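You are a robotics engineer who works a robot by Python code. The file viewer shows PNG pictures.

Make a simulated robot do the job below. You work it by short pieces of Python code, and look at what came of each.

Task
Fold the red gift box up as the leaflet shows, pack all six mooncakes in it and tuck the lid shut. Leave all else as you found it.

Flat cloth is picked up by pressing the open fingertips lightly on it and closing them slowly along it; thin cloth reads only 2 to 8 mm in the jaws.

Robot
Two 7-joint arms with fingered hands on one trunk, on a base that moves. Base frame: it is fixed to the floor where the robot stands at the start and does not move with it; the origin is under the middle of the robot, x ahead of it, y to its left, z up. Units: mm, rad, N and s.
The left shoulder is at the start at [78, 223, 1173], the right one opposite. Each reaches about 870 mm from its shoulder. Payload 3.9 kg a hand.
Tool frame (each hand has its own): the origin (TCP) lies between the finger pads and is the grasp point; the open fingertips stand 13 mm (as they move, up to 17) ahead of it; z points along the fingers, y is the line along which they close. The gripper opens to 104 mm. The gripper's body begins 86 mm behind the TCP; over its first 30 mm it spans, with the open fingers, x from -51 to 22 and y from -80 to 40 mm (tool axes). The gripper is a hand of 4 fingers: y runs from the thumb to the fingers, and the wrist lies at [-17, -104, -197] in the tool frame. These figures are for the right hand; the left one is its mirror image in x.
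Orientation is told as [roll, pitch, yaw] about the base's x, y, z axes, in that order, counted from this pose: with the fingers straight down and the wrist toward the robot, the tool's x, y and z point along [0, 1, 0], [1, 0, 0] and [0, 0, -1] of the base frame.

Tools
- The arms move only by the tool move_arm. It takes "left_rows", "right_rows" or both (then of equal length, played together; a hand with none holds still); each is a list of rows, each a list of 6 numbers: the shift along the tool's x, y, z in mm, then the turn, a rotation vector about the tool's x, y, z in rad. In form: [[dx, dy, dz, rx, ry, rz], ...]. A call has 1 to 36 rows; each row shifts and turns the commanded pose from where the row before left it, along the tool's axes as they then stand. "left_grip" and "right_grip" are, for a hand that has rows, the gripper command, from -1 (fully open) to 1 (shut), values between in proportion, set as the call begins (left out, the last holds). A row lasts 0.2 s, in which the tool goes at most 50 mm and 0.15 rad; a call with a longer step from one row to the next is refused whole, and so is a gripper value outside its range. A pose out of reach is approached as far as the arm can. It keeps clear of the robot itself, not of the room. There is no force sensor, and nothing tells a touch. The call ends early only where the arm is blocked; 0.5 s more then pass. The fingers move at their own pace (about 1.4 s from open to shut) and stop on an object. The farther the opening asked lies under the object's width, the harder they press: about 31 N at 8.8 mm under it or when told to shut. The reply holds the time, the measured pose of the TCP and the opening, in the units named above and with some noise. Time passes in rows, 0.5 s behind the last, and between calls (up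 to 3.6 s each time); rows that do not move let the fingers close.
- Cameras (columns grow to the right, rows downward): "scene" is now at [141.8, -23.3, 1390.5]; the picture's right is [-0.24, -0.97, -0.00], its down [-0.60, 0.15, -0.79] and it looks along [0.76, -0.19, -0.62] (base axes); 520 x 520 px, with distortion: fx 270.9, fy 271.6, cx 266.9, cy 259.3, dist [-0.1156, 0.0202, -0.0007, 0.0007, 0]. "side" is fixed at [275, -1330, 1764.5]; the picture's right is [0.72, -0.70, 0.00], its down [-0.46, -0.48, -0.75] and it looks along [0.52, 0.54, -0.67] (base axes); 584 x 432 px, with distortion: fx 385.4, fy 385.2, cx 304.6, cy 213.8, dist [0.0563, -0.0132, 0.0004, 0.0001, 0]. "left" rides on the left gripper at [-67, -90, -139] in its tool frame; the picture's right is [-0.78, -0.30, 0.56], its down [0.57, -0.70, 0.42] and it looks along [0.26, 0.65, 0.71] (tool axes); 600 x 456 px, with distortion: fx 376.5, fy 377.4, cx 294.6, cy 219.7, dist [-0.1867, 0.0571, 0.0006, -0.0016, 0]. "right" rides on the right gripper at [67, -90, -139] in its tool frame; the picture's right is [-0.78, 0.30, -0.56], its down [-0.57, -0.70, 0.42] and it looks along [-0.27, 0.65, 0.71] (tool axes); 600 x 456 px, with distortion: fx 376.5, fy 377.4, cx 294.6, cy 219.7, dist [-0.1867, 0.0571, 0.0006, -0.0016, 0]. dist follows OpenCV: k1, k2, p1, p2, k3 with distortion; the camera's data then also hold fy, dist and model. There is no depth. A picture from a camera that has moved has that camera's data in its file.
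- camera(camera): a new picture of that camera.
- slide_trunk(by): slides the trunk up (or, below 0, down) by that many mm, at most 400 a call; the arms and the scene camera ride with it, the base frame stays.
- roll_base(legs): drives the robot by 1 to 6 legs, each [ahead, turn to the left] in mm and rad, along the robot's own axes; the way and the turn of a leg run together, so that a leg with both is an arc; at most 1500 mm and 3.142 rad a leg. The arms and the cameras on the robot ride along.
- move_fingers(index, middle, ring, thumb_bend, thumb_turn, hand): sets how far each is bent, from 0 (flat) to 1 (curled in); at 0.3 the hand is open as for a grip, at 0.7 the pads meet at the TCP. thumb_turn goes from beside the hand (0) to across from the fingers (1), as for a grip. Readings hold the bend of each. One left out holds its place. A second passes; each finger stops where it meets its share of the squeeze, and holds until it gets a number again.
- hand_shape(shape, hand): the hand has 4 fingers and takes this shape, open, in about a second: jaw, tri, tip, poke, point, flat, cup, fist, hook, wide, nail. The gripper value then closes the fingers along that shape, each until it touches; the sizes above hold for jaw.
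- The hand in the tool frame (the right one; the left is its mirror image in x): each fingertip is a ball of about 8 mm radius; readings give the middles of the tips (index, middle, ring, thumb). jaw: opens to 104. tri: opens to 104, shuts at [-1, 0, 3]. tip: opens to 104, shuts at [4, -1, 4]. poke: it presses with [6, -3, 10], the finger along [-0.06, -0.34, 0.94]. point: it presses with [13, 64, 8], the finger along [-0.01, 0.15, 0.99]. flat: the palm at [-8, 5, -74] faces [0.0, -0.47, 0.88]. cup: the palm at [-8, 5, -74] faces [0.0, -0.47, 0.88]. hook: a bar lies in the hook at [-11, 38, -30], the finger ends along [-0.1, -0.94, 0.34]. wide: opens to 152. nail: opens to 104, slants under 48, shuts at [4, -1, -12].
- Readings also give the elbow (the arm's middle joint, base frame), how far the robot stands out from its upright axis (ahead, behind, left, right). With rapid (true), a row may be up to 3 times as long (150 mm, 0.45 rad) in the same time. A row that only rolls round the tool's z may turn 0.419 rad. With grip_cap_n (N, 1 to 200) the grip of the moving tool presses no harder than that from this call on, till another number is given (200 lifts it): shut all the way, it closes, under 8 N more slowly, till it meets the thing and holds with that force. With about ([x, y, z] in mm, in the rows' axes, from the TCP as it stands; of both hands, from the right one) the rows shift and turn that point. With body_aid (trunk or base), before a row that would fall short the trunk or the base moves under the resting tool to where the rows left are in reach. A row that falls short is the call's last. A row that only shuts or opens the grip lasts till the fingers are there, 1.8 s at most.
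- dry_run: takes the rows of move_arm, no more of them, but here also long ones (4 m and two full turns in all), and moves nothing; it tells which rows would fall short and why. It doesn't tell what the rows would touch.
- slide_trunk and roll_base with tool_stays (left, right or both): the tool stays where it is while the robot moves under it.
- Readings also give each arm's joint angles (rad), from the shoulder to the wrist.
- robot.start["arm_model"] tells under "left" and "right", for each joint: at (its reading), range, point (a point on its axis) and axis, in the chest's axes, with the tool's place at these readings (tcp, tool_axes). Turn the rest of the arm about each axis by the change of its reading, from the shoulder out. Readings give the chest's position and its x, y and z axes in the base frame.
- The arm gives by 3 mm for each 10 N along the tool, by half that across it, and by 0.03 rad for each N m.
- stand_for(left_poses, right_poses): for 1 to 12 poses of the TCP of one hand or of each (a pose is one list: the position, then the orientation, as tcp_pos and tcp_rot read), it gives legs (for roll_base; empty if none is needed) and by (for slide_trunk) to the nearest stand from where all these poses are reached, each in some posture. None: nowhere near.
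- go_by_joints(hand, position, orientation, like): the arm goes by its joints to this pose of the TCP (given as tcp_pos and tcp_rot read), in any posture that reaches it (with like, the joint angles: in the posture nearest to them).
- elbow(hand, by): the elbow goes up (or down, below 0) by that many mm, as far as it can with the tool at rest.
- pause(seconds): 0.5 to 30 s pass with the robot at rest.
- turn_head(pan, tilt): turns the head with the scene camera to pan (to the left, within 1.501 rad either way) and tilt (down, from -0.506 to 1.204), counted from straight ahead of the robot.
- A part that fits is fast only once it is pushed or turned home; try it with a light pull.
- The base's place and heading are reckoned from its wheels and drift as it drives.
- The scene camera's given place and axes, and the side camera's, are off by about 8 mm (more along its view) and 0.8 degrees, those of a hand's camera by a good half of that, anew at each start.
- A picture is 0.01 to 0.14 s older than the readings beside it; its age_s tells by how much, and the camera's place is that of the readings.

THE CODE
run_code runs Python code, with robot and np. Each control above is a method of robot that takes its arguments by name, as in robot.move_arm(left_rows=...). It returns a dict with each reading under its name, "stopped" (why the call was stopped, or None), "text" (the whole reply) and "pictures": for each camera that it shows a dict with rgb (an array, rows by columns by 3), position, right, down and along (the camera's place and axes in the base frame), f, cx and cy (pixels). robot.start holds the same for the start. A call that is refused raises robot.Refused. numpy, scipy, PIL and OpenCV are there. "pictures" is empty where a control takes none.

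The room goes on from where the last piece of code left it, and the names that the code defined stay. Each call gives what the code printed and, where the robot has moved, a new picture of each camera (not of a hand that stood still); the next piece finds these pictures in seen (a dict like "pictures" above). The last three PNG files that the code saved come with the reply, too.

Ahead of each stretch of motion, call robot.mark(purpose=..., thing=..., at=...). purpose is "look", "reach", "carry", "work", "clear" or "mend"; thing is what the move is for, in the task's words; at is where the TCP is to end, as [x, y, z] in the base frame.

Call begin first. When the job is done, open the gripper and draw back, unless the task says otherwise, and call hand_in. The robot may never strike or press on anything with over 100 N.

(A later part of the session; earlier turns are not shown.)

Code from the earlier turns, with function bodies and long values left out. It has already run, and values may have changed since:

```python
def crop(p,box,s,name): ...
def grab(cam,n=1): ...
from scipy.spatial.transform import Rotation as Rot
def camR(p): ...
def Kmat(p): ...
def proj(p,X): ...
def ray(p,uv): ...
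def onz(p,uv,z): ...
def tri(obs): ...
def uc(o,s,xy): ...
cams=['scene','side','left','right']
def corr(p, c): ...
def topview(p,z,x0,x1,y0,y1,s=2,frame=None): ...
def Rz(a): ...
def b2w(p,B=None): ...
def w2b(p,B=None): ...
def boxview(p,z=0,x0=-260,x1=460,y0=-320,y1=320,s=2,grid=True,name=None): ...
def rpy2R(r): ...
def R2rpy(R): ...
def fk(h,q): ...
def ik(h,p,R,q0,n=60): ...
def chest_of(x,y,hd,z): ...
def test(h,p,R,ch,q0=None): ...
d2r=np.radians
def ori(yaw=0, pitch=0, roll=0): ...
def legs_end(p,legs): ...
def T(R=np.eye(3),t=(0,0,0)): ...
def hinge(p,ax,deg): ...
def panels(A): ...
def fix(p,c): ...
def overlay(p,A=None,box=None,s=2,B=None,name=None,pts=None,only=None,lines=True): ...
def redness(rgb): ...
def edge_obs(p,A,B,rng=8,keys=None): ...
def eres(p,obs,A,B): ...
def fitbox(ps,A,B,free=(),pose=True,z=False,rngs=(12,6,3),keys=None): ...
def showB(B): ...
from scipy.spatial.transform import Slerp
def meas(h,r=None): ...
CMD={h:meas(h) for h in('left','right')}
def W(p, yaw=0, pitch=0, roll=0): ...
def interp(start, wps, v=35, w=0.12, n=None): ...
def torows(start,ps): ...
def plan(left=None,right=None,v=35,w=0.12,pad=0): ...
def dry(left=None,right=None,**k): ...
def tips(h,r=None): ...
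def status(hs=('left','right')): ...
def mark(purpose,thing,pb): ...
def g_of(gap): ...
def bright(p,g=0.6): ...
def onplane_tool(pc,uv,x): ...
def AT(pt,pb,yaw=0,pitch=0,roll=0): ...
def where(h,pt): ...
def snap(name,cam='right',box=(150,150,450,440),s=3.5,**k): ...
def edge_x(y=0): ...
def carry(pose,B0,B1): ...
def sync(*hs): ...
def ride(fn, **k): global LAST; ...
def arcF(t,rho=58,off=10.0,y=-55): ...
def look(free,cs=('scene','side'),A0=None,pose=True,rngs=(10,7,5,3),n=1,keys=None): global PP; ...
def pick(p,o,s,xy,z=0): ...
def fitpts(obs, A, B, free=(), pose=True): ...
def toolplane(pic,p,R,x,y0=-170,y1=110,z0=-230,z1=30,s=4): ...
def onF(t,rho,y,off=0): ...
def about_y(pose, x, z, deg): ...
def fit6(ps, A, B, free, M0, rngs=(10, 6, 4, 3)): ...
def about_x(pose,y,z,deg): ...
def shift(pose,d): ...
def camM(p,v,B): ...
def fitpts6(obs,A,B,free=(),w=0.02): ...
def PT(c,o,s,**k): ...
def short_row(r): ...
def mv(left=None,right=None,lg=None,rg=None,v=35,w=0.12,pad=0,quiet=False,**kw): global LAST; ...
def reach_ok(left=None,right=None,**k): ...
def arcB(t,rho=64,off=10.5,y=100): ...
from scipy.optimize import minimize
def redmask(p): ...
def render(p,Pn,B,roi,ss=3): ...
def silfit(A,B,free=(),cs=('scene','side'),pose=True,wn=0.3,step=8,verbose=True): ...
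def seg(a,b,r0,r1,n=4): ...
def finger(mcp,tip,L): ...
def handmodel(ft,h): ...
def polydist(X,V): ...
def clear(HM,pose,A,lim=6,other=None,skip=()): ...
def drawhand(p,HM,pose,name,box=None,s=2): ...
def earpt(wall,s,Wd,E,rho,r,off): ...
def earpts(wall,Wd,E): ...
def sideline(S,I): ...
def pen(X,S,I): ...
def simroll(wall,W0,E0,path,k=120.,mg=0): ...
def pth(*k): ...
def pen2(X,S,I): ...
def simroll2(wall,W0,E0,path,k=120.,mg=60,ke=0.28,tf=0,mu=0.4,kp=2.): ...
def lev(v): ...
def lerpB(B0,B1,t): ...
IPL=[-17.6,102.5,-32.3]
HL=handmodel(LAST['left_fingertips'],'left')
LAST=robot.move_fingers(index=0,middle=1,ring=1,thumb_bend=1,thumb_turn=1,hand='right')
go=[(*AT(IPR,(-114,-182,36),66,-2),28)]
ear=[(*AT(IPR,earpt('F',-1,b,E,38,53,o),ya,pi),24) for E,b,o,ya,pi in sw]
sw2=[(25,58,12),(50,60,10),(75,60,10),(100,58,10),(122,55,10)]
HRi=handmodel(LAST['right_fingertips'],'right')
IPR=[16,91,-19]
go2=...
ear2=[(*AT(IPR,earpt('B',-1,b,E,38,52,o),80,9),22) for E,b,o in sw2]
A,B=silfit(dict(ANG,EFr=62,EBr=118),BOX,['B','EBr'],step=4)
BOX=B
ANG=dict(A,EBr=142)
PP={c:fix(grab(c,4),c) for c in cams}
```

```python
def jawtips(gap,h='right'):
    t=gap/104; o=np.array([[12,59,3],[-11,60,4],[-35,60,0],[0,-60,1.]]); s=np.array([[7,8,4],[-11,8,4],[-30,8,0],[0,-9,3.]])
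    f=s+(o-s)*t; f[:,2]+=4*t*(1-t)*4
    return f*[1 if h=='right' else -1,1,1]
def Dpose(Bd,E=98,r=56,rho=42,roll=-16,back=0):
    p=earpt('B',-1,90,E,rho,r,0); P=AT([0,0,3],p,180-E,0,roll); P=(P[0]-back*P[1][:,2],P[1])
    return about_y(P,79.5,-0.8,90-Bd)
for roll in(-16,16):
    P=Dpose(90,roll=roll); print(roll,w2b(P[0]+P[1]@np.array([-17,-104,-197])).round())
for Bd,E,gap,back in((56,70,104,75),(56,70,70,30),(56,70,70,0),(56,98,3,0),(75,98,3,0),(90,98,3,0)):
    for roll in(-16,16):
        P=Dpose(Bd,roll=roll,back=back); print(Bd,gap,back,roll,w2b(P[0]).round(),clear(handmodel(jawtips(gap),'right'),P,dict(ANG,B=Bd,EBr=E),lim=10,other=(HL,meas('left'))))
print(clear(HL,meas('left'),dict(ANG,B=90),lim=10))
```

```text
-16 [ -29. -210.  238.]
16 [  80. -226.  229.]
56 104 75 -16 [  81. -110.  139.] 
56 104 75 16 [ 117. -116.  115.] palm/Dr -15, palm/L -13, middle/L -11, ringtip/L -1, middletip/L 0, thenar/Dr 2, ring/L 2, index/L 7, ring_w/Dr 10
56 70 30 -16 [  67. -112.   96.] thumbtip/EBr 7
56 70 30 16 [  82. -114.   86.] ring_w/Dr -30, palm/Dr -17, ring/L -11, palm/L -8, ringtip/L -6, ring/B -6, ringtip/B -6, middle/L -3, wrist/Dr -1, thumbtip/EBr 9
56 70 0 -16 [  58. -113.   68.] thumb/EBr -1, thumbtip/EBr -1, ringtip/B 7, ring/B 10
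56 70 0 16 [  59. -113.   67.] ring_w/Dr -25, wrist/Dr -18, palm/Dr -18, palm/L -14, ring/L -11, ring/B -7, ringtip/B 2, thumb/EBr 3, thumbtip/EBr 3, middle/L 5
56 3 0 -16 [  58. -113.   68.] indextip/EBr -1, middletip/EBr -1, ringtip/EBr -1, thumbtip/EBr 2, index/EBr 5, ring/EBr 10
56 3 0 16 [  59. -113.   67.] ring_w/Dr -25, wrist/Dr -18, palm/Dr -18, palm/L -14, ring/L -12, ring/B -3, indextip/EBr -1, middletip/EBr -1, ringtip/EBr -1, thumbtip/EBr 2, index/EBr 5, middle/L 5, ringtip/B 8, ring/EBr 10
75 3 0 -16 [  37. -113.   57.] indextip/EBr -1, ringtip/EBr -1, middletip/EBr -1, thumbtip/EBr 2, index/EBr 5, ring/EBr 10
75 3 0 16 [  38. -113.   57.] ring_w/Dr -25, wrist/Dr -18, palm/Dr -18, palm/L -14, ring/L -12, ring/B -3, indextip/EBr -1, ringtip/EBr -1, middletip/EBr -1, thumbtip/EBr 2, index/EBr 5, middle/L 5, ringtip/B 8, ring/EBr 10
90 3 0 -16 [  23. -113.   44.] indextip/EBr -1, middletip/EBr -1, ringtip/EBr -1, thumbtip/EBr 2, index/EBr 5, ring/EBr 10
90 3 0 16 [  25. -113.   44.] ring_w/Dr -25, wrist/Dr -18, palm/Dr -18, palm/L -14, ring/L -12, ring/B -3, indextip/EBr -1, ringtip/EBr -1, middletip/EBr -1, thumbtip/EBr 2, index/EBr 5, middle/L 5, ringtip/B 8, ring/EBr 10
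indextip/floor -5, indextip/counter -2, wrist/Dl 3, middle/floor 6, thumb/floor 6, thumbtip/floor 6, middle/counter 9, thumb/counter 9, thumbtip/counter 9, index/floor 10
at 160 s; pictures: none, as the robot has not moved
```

```python
HRi=handmodel(LAST['right_fingertips'],'right'); IPR=LAST['right_fingertips'][0]
pre=Dpose(57,back=72)
rw=[(*AT(IPR,(58,-116,80),80,8),12),(*AT(IPR,(50,-150,104),80,6),22),(pre[0]+Rz(BOX['th'])@np.array([-25,-55,-8.]),Slerp([0,1],Rot.from_matrix([AT(IPR,(0,0,0),80,6)[1],pre[1]]))(0.6).as_matrix()),pre]
print([clear(HRi,w_,dict(ANG,B=60,EBr=74),lim=8,other=(HL,meas('left'))) for w_ in interp(CMD['right'],rw)])
assert reach_ok(None,rw+[Dpose(57),Dpose(75),Dpose(91)])
mark('reach','back-right ear of the red gift box',w2b(Dpose(57)[0]))
mv(None,rw,v=38)
LAST=robot.hand_shape(shape='jaw',hand='right'); status(); print(LAST['right_fingertips'])
PP={c:fix(grab(c,2),c) for c in cams}
A,B=silfit(dict(ANG,B=58,EBr=72),BOX,['B'],step=4)
overlay(bright(PP['scene']),A,(110,130,420,380),3,B,'/tmp/a.png');overlay(bright(PP['left']),A,None,1.6,B,'/tmp/b.png');overlay(bright(PP['right']),A,None,1.6,B,'/tmp/c.png')
```

```text
['index/EBr 7', 'index/EBr 7', 'indextip/EBr 8, index/EBr 8', 'indextip/EBr 2', 'indextip/EBr 4', '', '', '', '', '', '']
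right tcp [  82.4 -110.   137.4] err [ 4.4 -0.1  1.2] [ 0.2  0.  -0.3] gap 45.2 tips [[86.2, -12.8, 159.5], [107.5, -116.7, 187.7], [127.2, -122.9, 187.2], [85.2, -71.3, 170.8]] elbow [-176. -350.  286.]
left tcp [ 15.3  68.7 -11.7] err [ 2.  -3.2 13.2] [-4.1 -1.2 -0.3] gap 47.3 tips [[8.5, -31.1, 5.5], [25.5, 72.1, 44.8], [44.3, 75.4, 49.7], [6.3, 29.6, 18.6]] elbow [-221.  395.  215.]
right tcp [  80.9 -110.5  138.5] err [ 2.9 -0.5  2.3] [ 0.2  0.  -0.2] gap 96.7 tips [[76.3, -48.6, 135.5], [96.5, -56.4, 127.1], [118.5, -65.8, 123.2], [73.1, -165.9, 138.9]] elbow [-176. -350.  284.]
[[11.9, 60.9, 2.1], [-10.7, 56.2, 4.4], [-34.0, 49.9, 2.0], [0.0, -55.8, 3.8]]
{'F': 68.5, 'B': 67.0, 'L': 0.0, 'EBl': 63.0, 'EBr': 72.0, 'EFl': 65.0, 'EFr': 62.0} ([526.2, -213.7, 862.0], 8.25) cost 3195
at 165 s; pictures: scene, right, side, a.png, b.png, c.png
```

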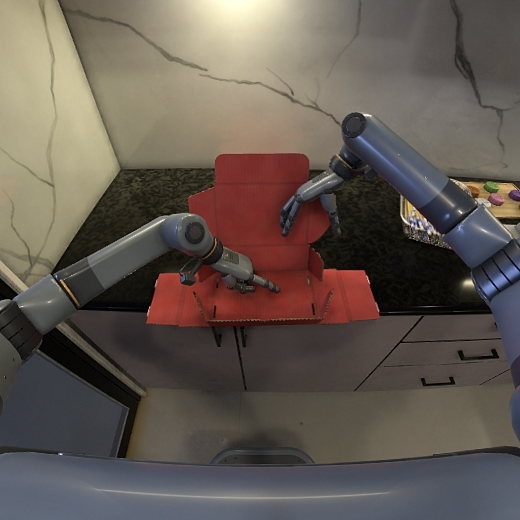

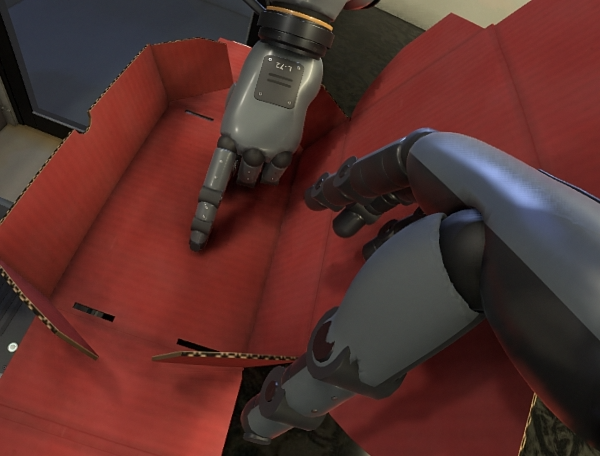

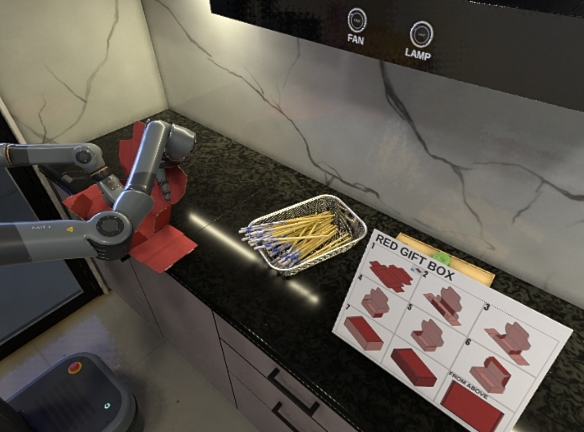

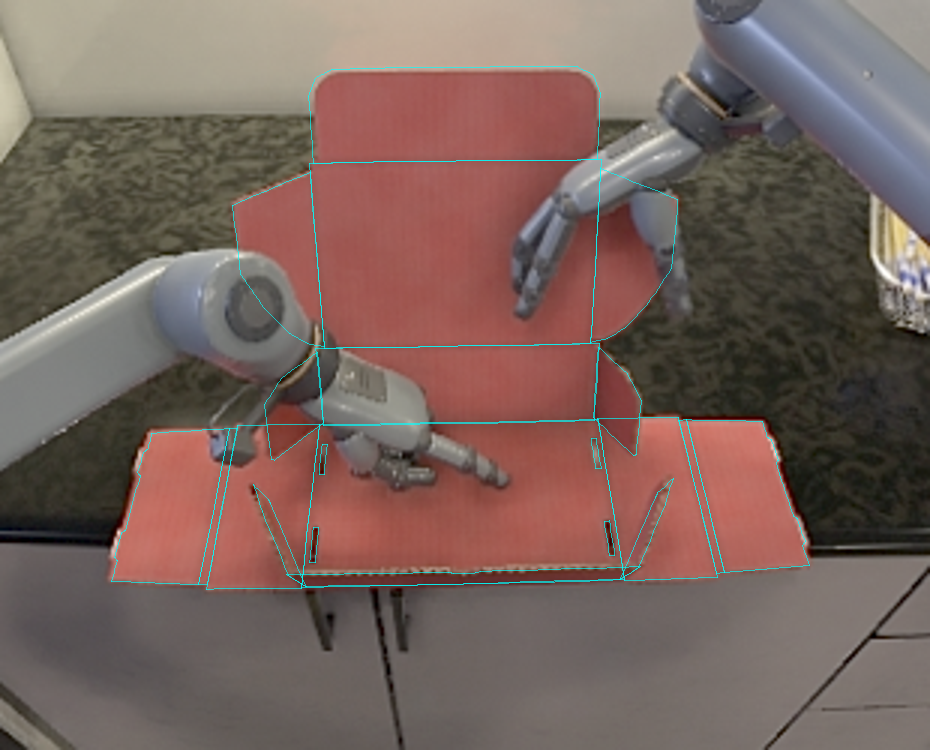

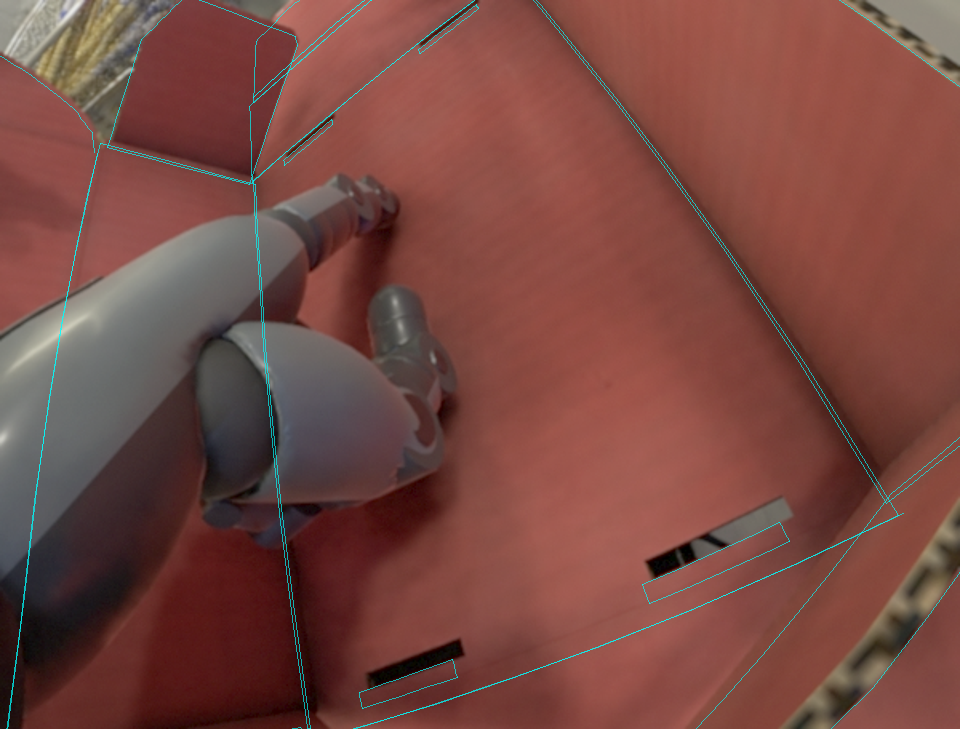

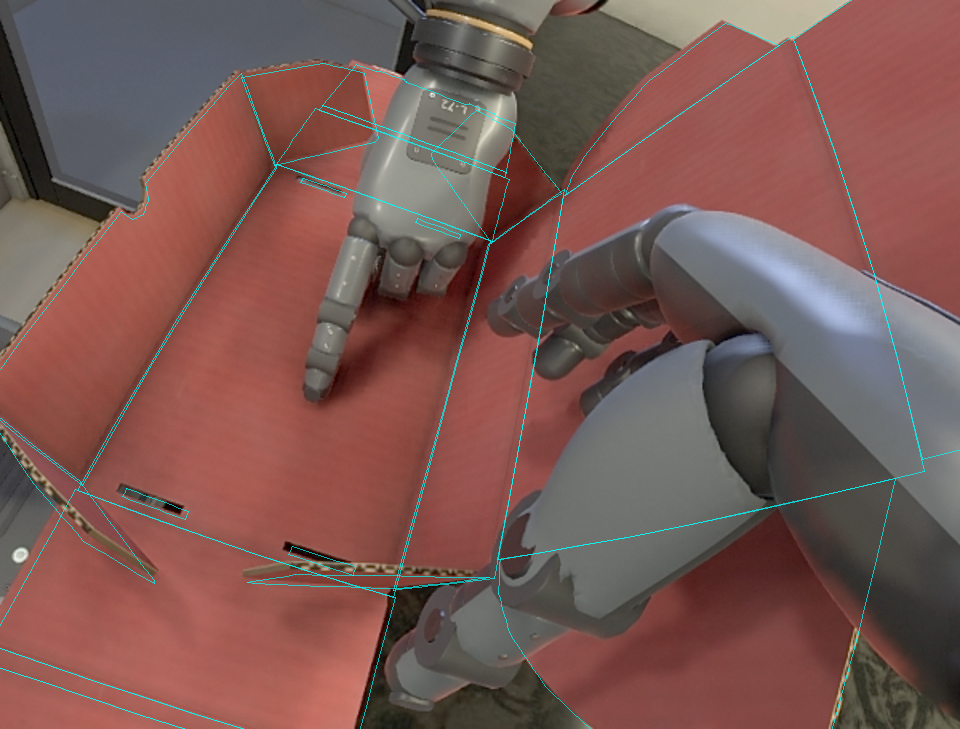

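```python
BOX=B; ANG=A
rw=[Dpose(67,back=35),(*Dpose(67),20)]
print([clear(handmodel(jawtips(104),'right'),w_,ANG,lim=8,other=(HL,meas('left'))) for w_ in interp(CMD['right'],rw)])
mv(None,rw,rg=g_of(84),v=25)
mv(None,[CMD['right']],rg=1)
print(LAST['right_fingertips'])
mark('work','back wall of the red gift box (hold it upright by its ear)',w2b(Dpose(88)[0]))
mv(None,[(*Dpose(b),9) for b in(74,81,87)]); status(['left'])
PP={c:fix(grab(c,2),c) for c in cams}
A,B=silfit(dict(ANG,B=86,EBr=98),BOX,['B'],step=4)
overlay(bright(PP['scene']),A,(110,130,420,380),3,B,'/tmp/a.png');overlay(bright(PP['left']),A,None,1.6,B,'/tmp/b.png');overlay(bright(PP['right']),A,None,1.6,B,'/tmp/c.png')
```

```text
['', '', '', 'ringtip/B 5']
right tcp [  44.6 -112.5   62.8] err [-0.6  0.2  0.3] [ 0.3 -0.1 -0.1] gap 84.0 tips [[40.0, -61.8, 58.7], [61.6, -64.6, 54.3], [85.0, -67.5, 56.4], [37.4, -162.9, 62.1]] elbow [-229. -395.  248.]
right tcp [  43.9 -110.8   62.6] err [-1.4  1.9  0.1] [ 0.4 -0.1  0.1] gap 0.0 tips [[37.2, -104.6, 60.6], [56.0, -107.7, 58.0], [74.6, -109.7, 58.1], [43.2, -118.5, 61.3]] elbow [-230. -396.  252.]
[[7.1, 5.3, 2.6], [-12.1, 4.8, 3.0], [-30.6, 5.2, 0.7], [-0.5, -7.7, 1.6]]
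right tcp [  23.4 -111.9   49. ] err [-2.3  0.8  2. ] [ 0.3 -0.1  0.3] gap 0.0 tips [[17.7, -108.1, 44.2], [36.4, -108.8, 48.8], [53.4, -110.1, 56.6], [22.7, -121.1, 47.0]] elbow [-289. -435.  242.]
left tcp [ 15.2  67.9 -11.7] err [ 1.9 -3.2 13.2] [-4.  -1.2 -0.1] gap 47.3 tips [[8.7, -31.9, 5.2], [25.5, 71.3, 44.8], [44.2, 74.6, 49.7], [6.4, 28.8, 18.5]] elbow [-220.  396.  216.]
{'F': 68.5, 'B': 85.6, 'L': 0.0, 'EBl': 63.0, 'EBr': 98.0, 'EFl': 65.0, 'EFr': 62.0} ([526.1, -213.8, 862.0], 8.39) cost 2515
at 172 s; pictures: scene, right, side, a.png, b.png, c.png
```

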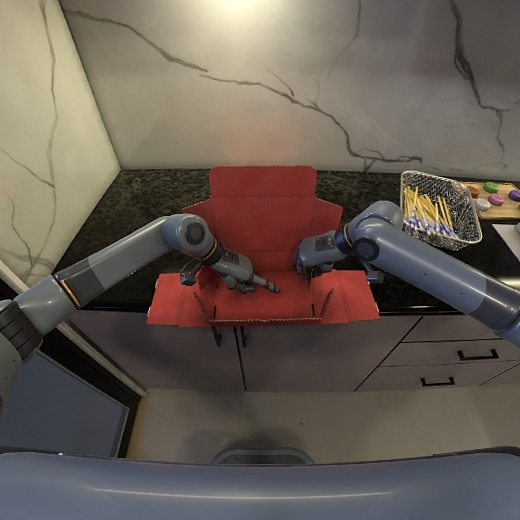

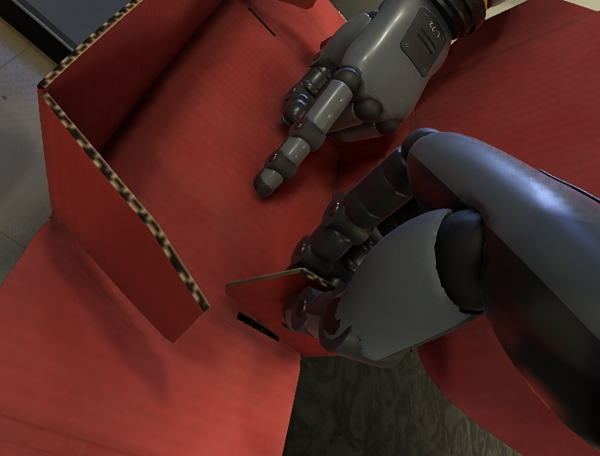

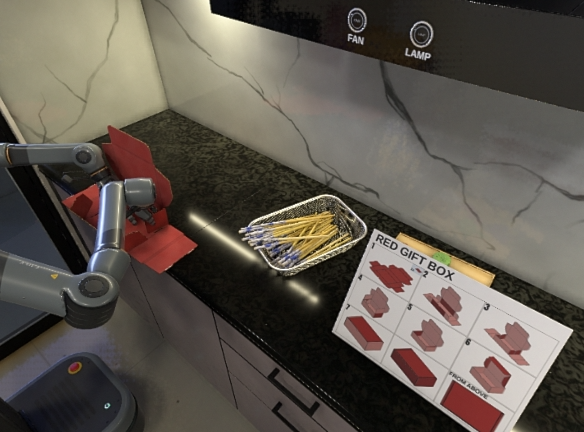

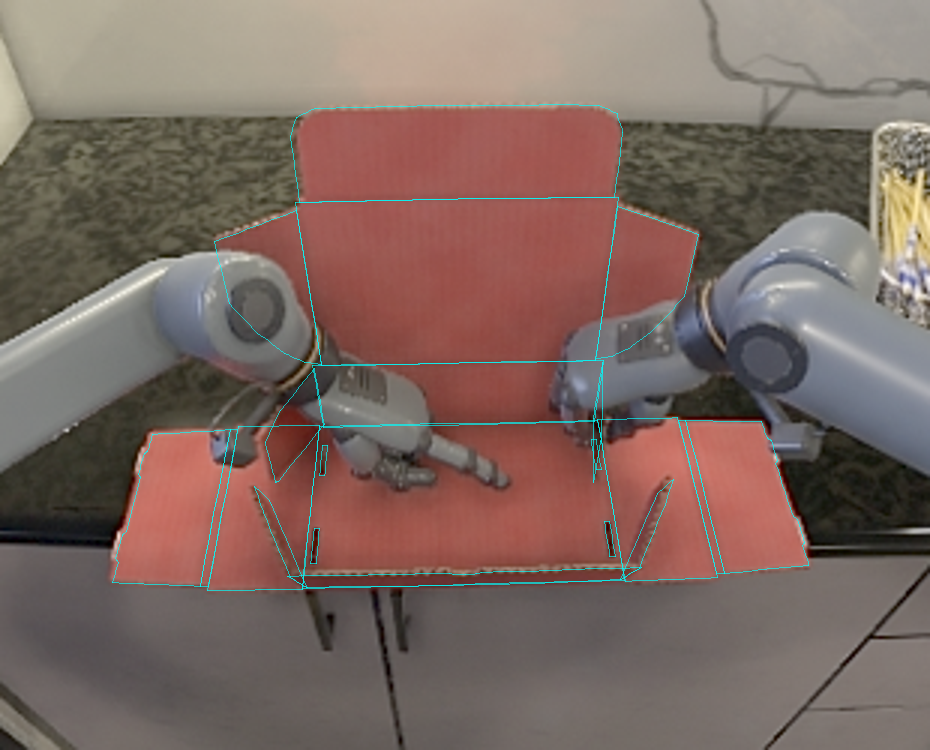

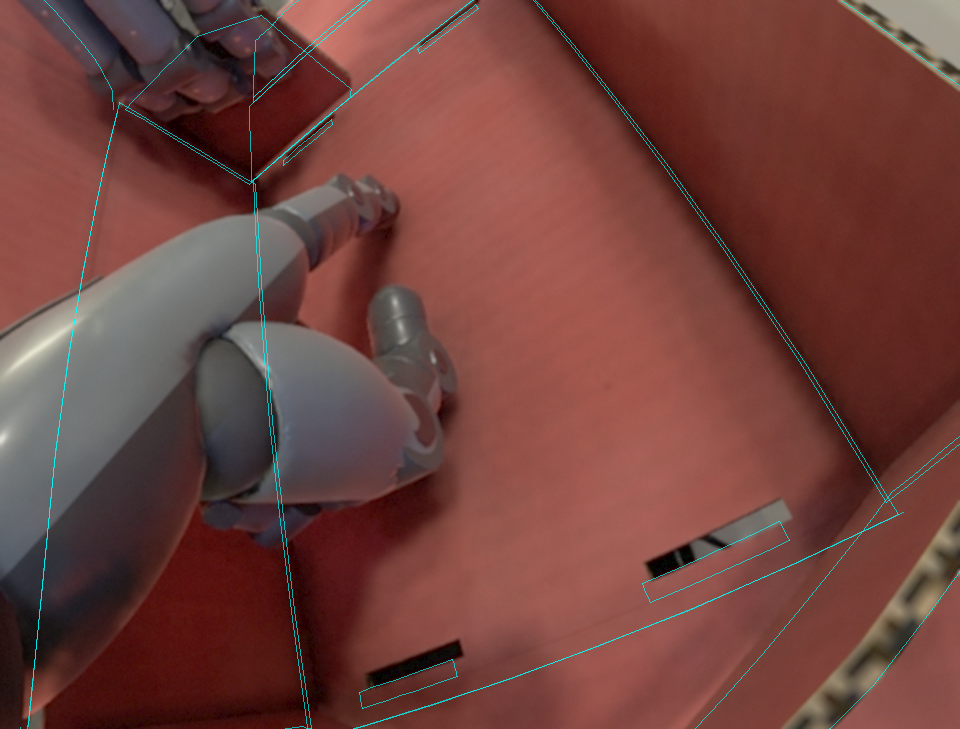

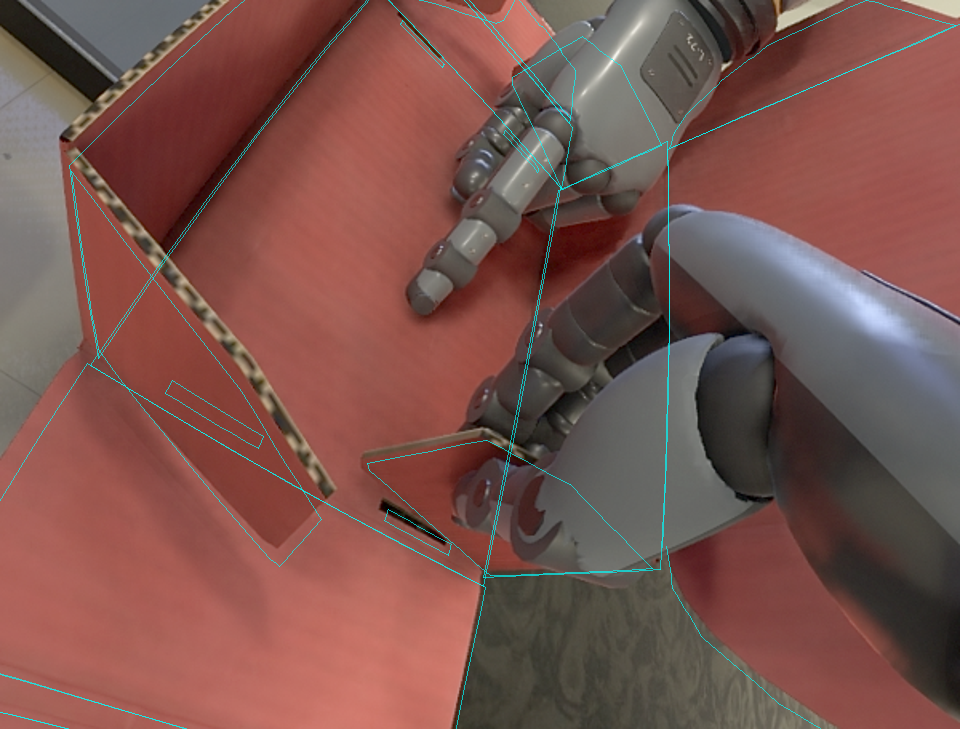

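```python
BOX=B; ANG=A
def sidegap(X,Rr,S,I,s=1):
    # distance of hand spheres from the side strip; sign + on the outer face
    P=sideline(S,I); q=np.c_[s*X[:,1],X[:,2]]; best=np.full(len(q),1e9); sg=np.ones(len(q)); ss=np.zeros(len(q)); s0=0
    for k in range(3):
        d=P[k+1]-P[k]; L=np.hypot(*d); d=d/L; t=(q-P[k])@d; tc=np.clip(t,0,L); v=q-P[k]-tc[:,None]*d; ds=np.hypot(v[:,0],v[:,1])
        m=ds<best; best[m]=ds[m]; sg[m]=-np.sign(v@np.array([-d[1],d[0]]))[m]; ss[m]=(s0+t)[m]; s0+=L
    dx=np.maximum(np.abs(X[:,0])-75,0)
    return np.hypot(best,dx)-Rr-1.5,sg,ss
def simside(frames,st=None,s=1,k=133.,show=3):
    st=dict(st or dict(S=0.,I=0.,Sm=0.,Im=0.)); out=[]
    for HM,pose in frames:
        X=w2b(pose[0]+HM[1]@pose[1].T); x=np.array([st['S'],st['I']])
        def cre(t,tm,kk): return 0.5*kk*d2r(t-0.5*tm)**2 if t<=tm else 0.25*kk*d2r(t)**2-0.125*kk*d2r(tm)**2
        def en(v):
            P=sideline(*v); g=0.1*(P[1][1]/2+(P[2][1]+P[3][1])/2); d,sg,_=sidegap(X,HM[2],*v,s)
            return cre(v[0],st['Sm'],k)+cre(v[1],st['Im'],k/2)+g+2*0.5*56*d2r(max(v[0]-55,0)*0.8)**2+0.5*np.sum(np.minimum(d,0)**2)+50*(min(v[0],0)**2+min(P[3][1]+0.8,0)**2*(v[1]<90))+0.003*np.sum((v-x)**2)
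        v=minimize(en,x,method='Nelder-Mead',options=dict(initial_simplex=np.r_[[x],x+1.5*np.eye(2)],xatol=0.05,fatol=1e-3)).x
        st=dict(S=v[0],I=v[1],Sm=max(v[0],st['Sm']),Im=max(v[1],st['Im'])); d,sg,ss=sidegap(X,HM[2],*v,s)
        out.append('S%.0f I%.0f '%tuple(v)+','.join(sorted({'%s%s@%.0f'%(HM[0][i],'' if sg[i]>0 else '(IN)',ss[i]) for i in np.where(d<0.05)[0]})))
    print(' | '.join(out[::show]+out[-1:])); return st
lift=[AT(IPL,(-60,256,-22),-60,24),AT(IPL,(-58,252,15),-64,24),AT(IPL,(-54,238,52),-72,26),AT(IPL,(-48,212,86),-80,30),AT(IPL,(-44,178,108),-86,36)]
fr=[(HL,p) for p in interp(lift[0],lift[1:],v=3,w=0.02)]
st=simside(fr,show=5)
appr=[(*shift(CMD['left'],(0,0,40)),22),AT(IPL,(-15,60,105),-78,-6),AT(IPL,(-70,215,100),-68,6),AT(IPL,(-100,290,40),-60,20),AT(IPL,(-92,290,-24),-60,24),(*lift[0],22)]
print([clear(HL,w_,ANG,lim=10) for w_ in interp(CMD['left'],appr)])
print(reach_ok(appr+lift[1:],None),[(w_[0]+w_[1]@np.array([17,-104,-197])).round() for w_ in appr+lift[1:]])
```

```text
S0 I0  | S1 I7 index@154 | S4 I11 index@153 | S8 I15 index@152 | S12 I17 index@139,index@151,indextip@139 | S16 I21 index@139,indextip@139 | S20 I24 index@137,indextip@129,indextip@137 | S27 I24 indextip@118 | S32 I28 indextip@118 | S37 I32 indextip@116 | S43 I36 indextip@114 | S47 I42 indextip@114 | S49 I46 indextip@115
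['indextip/floor -5, indextip/counter -2, index/floor 9', '', '', '', '', '', '', '', '', '', '', '', '', '', '', '', '', '', '', '', 'index/Il 6']
True [array([ 528.,  -68., 1088.]), array([ 469.,   32., 1152.]), array([ 343.,  198., 1104.]), array([257., 276., 986.]), array([261., 282., 904.]), array([298., 253., 906.]), array([316., 258., 943.]), array([354., 260., 972.]), array([398., 248., 987.]), array([434., 221., 982.])]
at 172 s; pictures: scene, side
```

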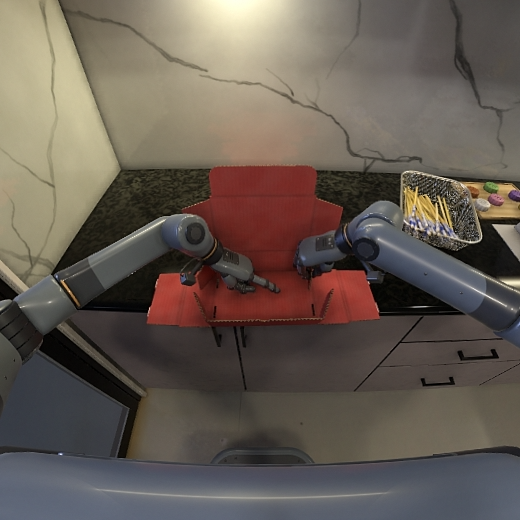

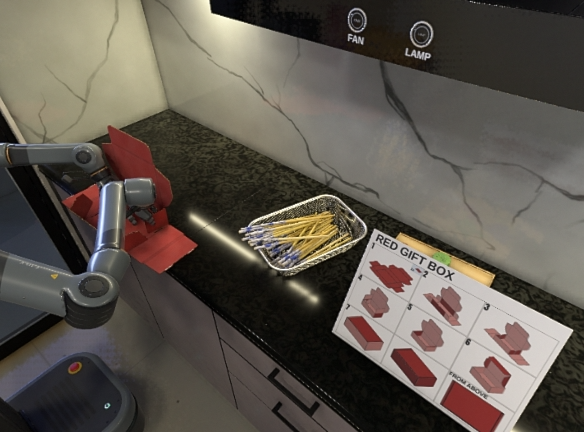

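```python
crop(bright(PP['scene']),(0,200,200,480),4,'/tmp/a.png')
for uv,z in(((140,396),0),((118,455),0),((128,390),0),((40,293),862),((120,170),862),((80,232),862)): print(uv,z,np.round(onz(PP['scene'],np.array(uv,float),z)))
```

```text
(140, 396) 0 [[414. 401.   0.]]
(118, 455) 0 [[144. 408.   0.]]
(128, 390) 0 [[431. 474.   0.]]
(40, 293) 862 [[454. 380. 862.]]
(120, 170) 862 [[1058.  447.  862.]]
(80, 232) 862 [[689. 399. 862.]]
at 172 s; pictures: a.png
```

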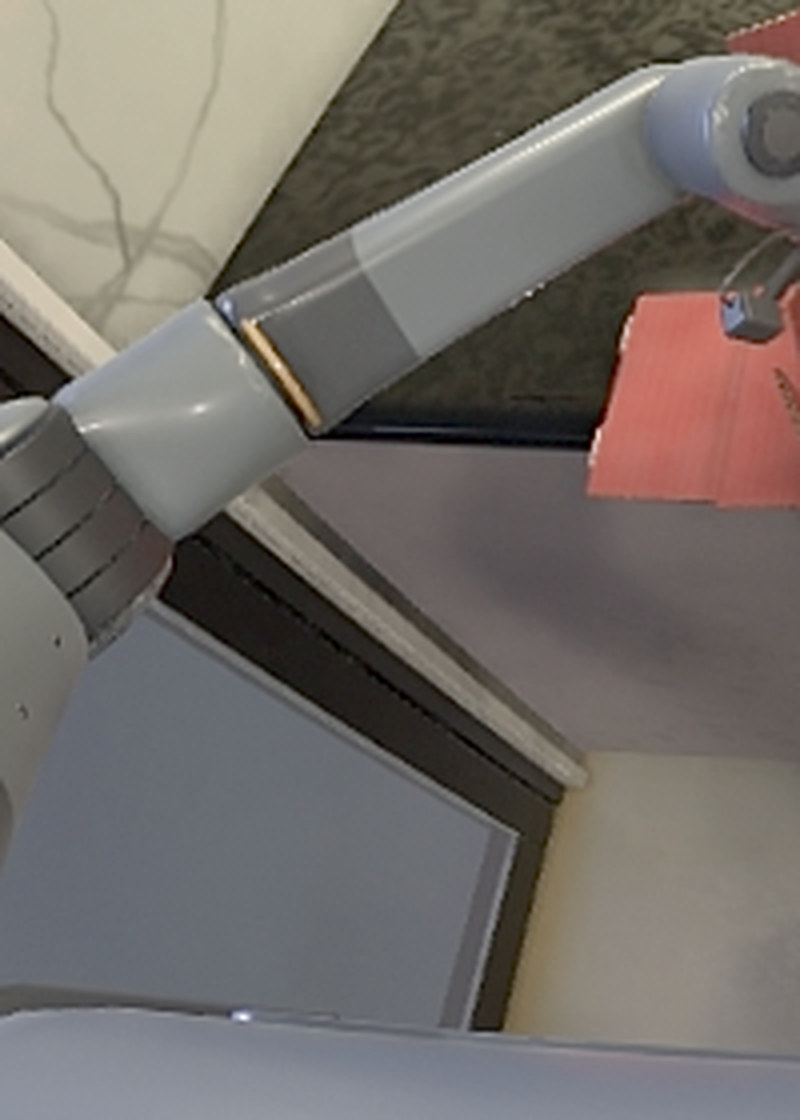

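```python
lift=[AT(IPL,(-58,250,-22),-50,23),AT(IPL,(-56,248,15),-56,23),AT(IPL,(-52,236,52),-68,25),AT(IPL,(-47,212,86),-79,30),AT(IPL,(-44,178,108),-86,36)]
st=simside([(HL,p) for p in interp(lift[0],lift[1:],v=3,w=0.02)],show=6)
appr=[(*shift(CMD['left'],(-3,0,42)),22),AT(IPL,(-22,60,108),-76,-6),AT(IPL,(-95,185,104),-60,8),AT(IPL,(-112,240,34),-50,20),AT(IPL,(-108,250,-24),-48,23),(*lift[0],26)]
print([c for c in[clear(HL,w_,ANG,lim=10) for w_ in interp(CMD['left'],appr)] if c])
print([(w_[0]+w_[1]@np.array([17,-104,-197])).round() for w_ in appr+lift[1:]])
Rhold=shift(Dpose(90.5),(1,0,-7))
rw=[CMD['right']]*3+[(*Dpose(90.5),4),(*Rhold,3)]
lw=appr+[(*w_,20) for w_ in lift[1:]]
assert reach_ok(lw,rw)
mark('reach','left side wall of the red gift box',w2b(lift[0][0]))
mv(appr,rw,v=42,w=0.14)
PP={c:fix(grab(c,1),c) for c in cams}
A,B=silfit(dict(ANG,B=90),BOX,['B','F'],step=3)
overlay(bright(PP['scene']),A,(80,130,420,380),2.8,B,'/tmp/a.png',pts=b2w(tips('left')));overlay(bright(PP['left']),A,None,1.6,B,'/tmp/b.png')
```

```text
S0 I2 index@156 | S3 I10 index@156 | S7 I13 index@148 | S11 I17 index@147 | S16 I20 index@136,indextip@136 | S21 I24 index@135,indextip@127,indextip@135 | S28 I25 indextip@117 | S34 I30 indextip@118 | S40 I34 indextip@115 | S47 I40 indextip@114 | S49 I46 indextip@115
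['indextip/floor -4, indextip/counter -1', 'index/Il 1']
[array([ 525.,  -68., 1090.]), array([ 456.,   29., 1155.]), array([ 291.,  155., 1100.]), array([216., 199., 980.]), array([209., 207., 909.]), array([265., 220., 911.]), array([289., 235., 948.]), array([340., 251., 976.]), array([395., 247., 987.]), array([434., 221., 982.])]
left tcp [-97.  322.5 -91.3] err [ 0.  -1.4  0.5] [-0.4 -0.6 -0.1] gap 46.2 tips [[-60.1, 251.9, -30.1], [-107.5, 351.6, -42.7], [-95.1, 366.4, -39.1], [-94.8, 299.7, -46.6]] elbow [-511.  447.  178.]
right tcp [  24.1 -113.2   41.3] err [ 0.3 -0.5  4.7] [ 0.5 -0.2 -0. ] gap 0.0 tips [[18.9, -107.1, 36.7], [36.0, -110.6, 41.8], [53.2, -114.6, 51.3], [22.8, -120.8, 39.1]] elbow [-300. -437.  236.]
{'F': 71.2, 'B': 92.1, 'L': 0.0, 'EBl': 63.0, 'EBr': 98.0, 'EFl': 65.0, 'EFr': 62.0} ([534.8, -216.1, 862.0], 5.63) cost 1678
at 176 s; pictures: scene, right, left, side, a.png, b.png
```

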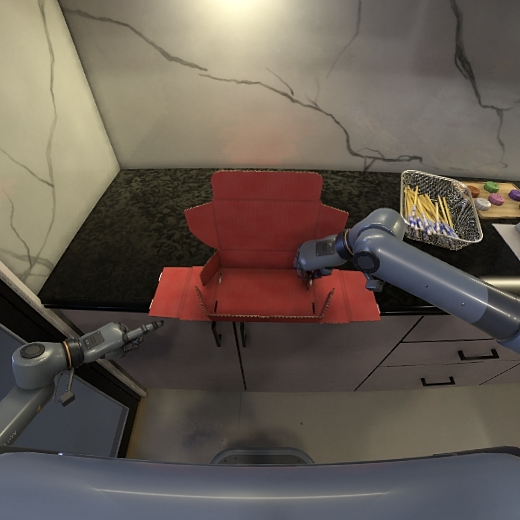

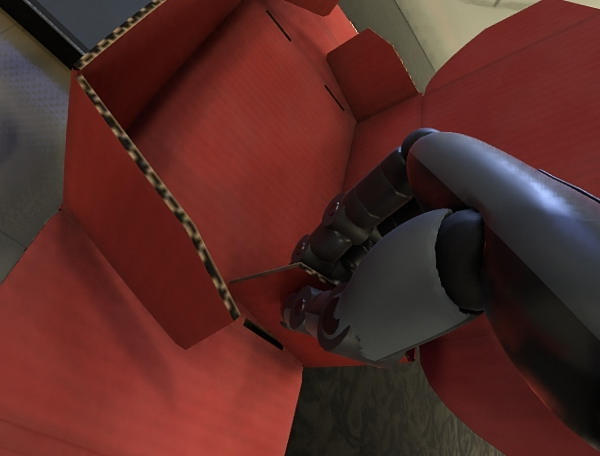

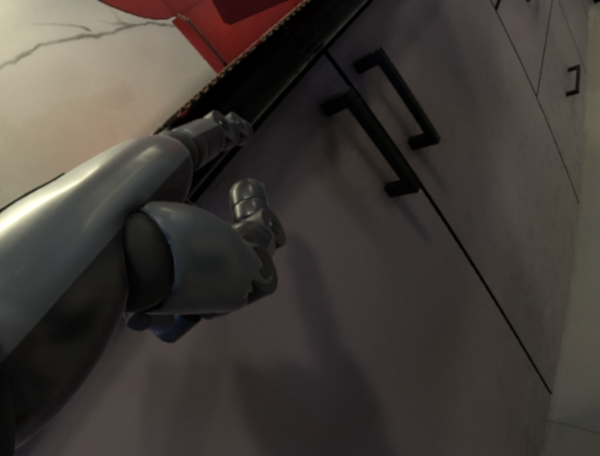

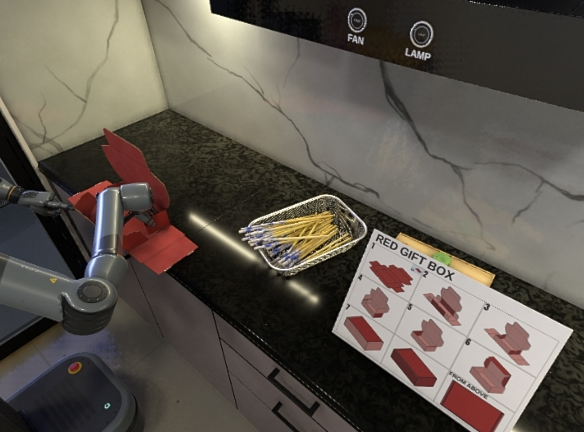

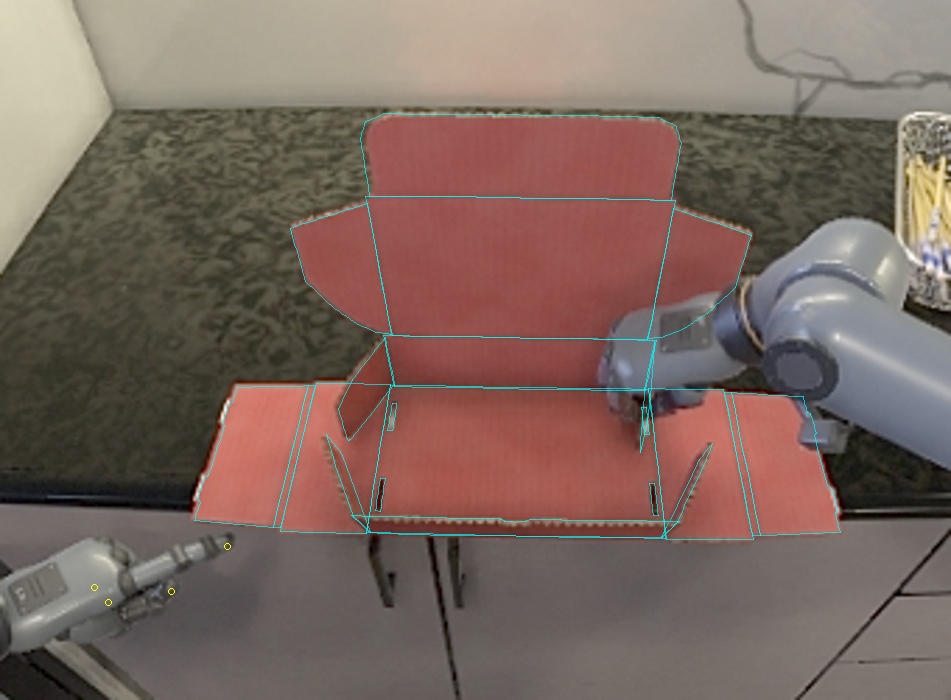

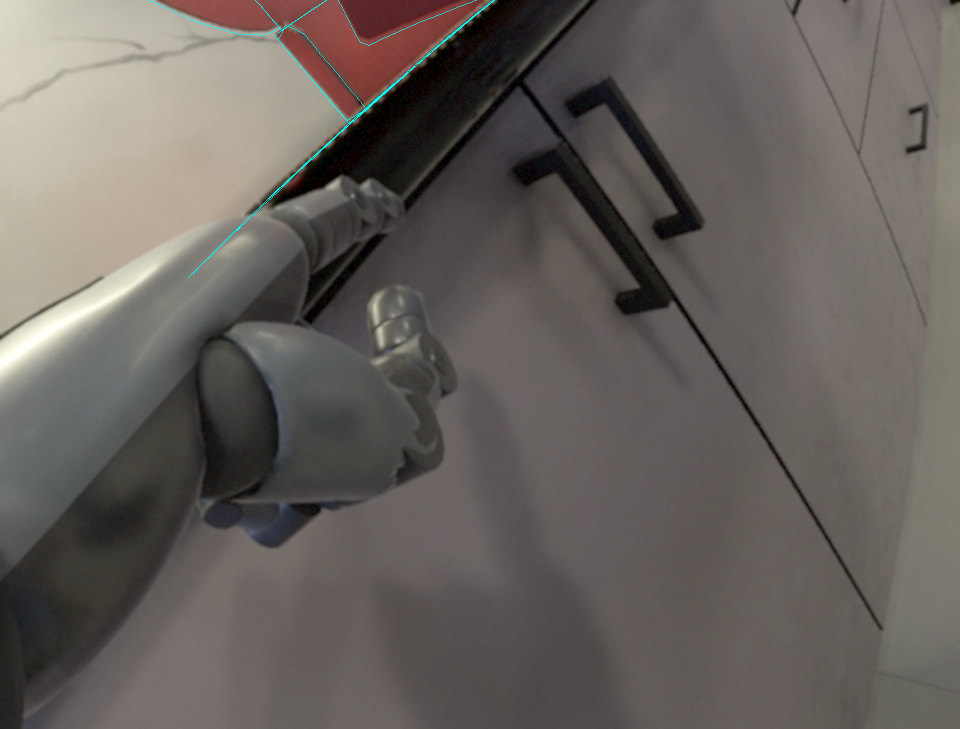

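```python
BOX=B; ANG=dict(A,F=68.5); print(tips('left').round(1),edge_x(250),LAST['left_fingertips'][0])
IPL=LAST['left_fingertips'][0]; HL=handmodel(LAST['left_fingertips'],'left')
lift=[AT(IPL,(-65,250,-17),-48,23),AT(IPL,(-61,246,15),-55,23),AT(IPL,(-54,235,52),-67,25),AT(IPL,(-47,212,87),-79,30),AT(IPL,(-43,177,110),-86,36)]
print([clear(HL,w_,ANG,lim=6) for w_ in interp(CMD['left'],lift[:1],v=6)])
st=simside([(HL,p) for p in interp(lift[0],lift[1:],v=3,w=0.02)],show=6)
lw=[(*lift[0],12)]+[(*w_,20) for w_ in lift[1:]]; rw=[shift(CMD['right'],(0,0,-3))]
assert reach_ok(lw,rw)
mark('work','left side wall of the red gift box',w2b(lift[-1][0]))
mv(lw,rw)
PP={c:fix(grab(c,1),c) for c in cams}
A,B=silfit(dict(ANG,Sl=49,Il=46),BOX,['Sl','Il'],step=6)
overlay(bright(PP['scene']),A,(80,130,420,380),2.8,B,'/tmp/a.png',pts=b2w(tips('left')));overlay(bright(PP['left']),A,None,1.6,B,'/tmp/b.png');overlay(bright(PP['side']),A,(10,70,270,290),3.5,B,'/tmp/c.png')
```

```text
[[ -80.6  251.8  -30.1]
 [-132.7  349.   -42.7]
 [-121.1  364.5  -39.1]
 [-117.5  297.9  -46.6]] -51.72039435495261 [-16.9, 95.9, -24.7]
['', 'index/Il 3, indextip/Il 4', 'index/Il -2, indextip/Il -1', 'index/Il -6, indextip/Il -5, indextip/counter 5']
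S3 I6 index@143 | S6 I13 index@154 | S11 I16 index@145 | S15 I19 index@134,indextip@134 | S19 I23 index@137,indextip@137 | S25 I25 indextip@121 | S31 I29 indextip@122 | S35 I36 indextip@126 | S39 I42 indextip@125 | S43 I49 indextip@128 | S44 I57 indextip@133
left tcp [-31.3 239.4  36.2] err [-0.8 -1.7  2.6] [ 0.2 -0.3 -0.3] gap 45.3 tips [[-44.3, 175.6, 111.5], [-23.3, 278.5, 77.6], [-4.6, 283.9, 80.5], [-43.7, 229.5, 83.8]] elbow [-367.  441.  182.]
right tcp [  22.4 -112.3   44.3] err [ 1.6 -4.  10.7] [ 1.6 -0.3 -0.3] gap 0.3 tips [[17.0, -108.1, 39.3], [33.8, -112.1, 45.2], [49.1, -115.9, 55.0], [20.7, -123.9, 41.9]] elbow [-290. -451.  236.]
{'F': 68.5, 'B': 92.1, 'L': 0.0, 'EBl': 63.0, 'EBr': 98.0, 'EFl': 65.0, 'EFr': 62.0, 'Sl': 42.9, 'Il': -4.0} ([559.6, -211.9, 862.0], 0.82) cost 8024
at 179 s; pictures: scene, left, side, a.png, b.png, c.png
```

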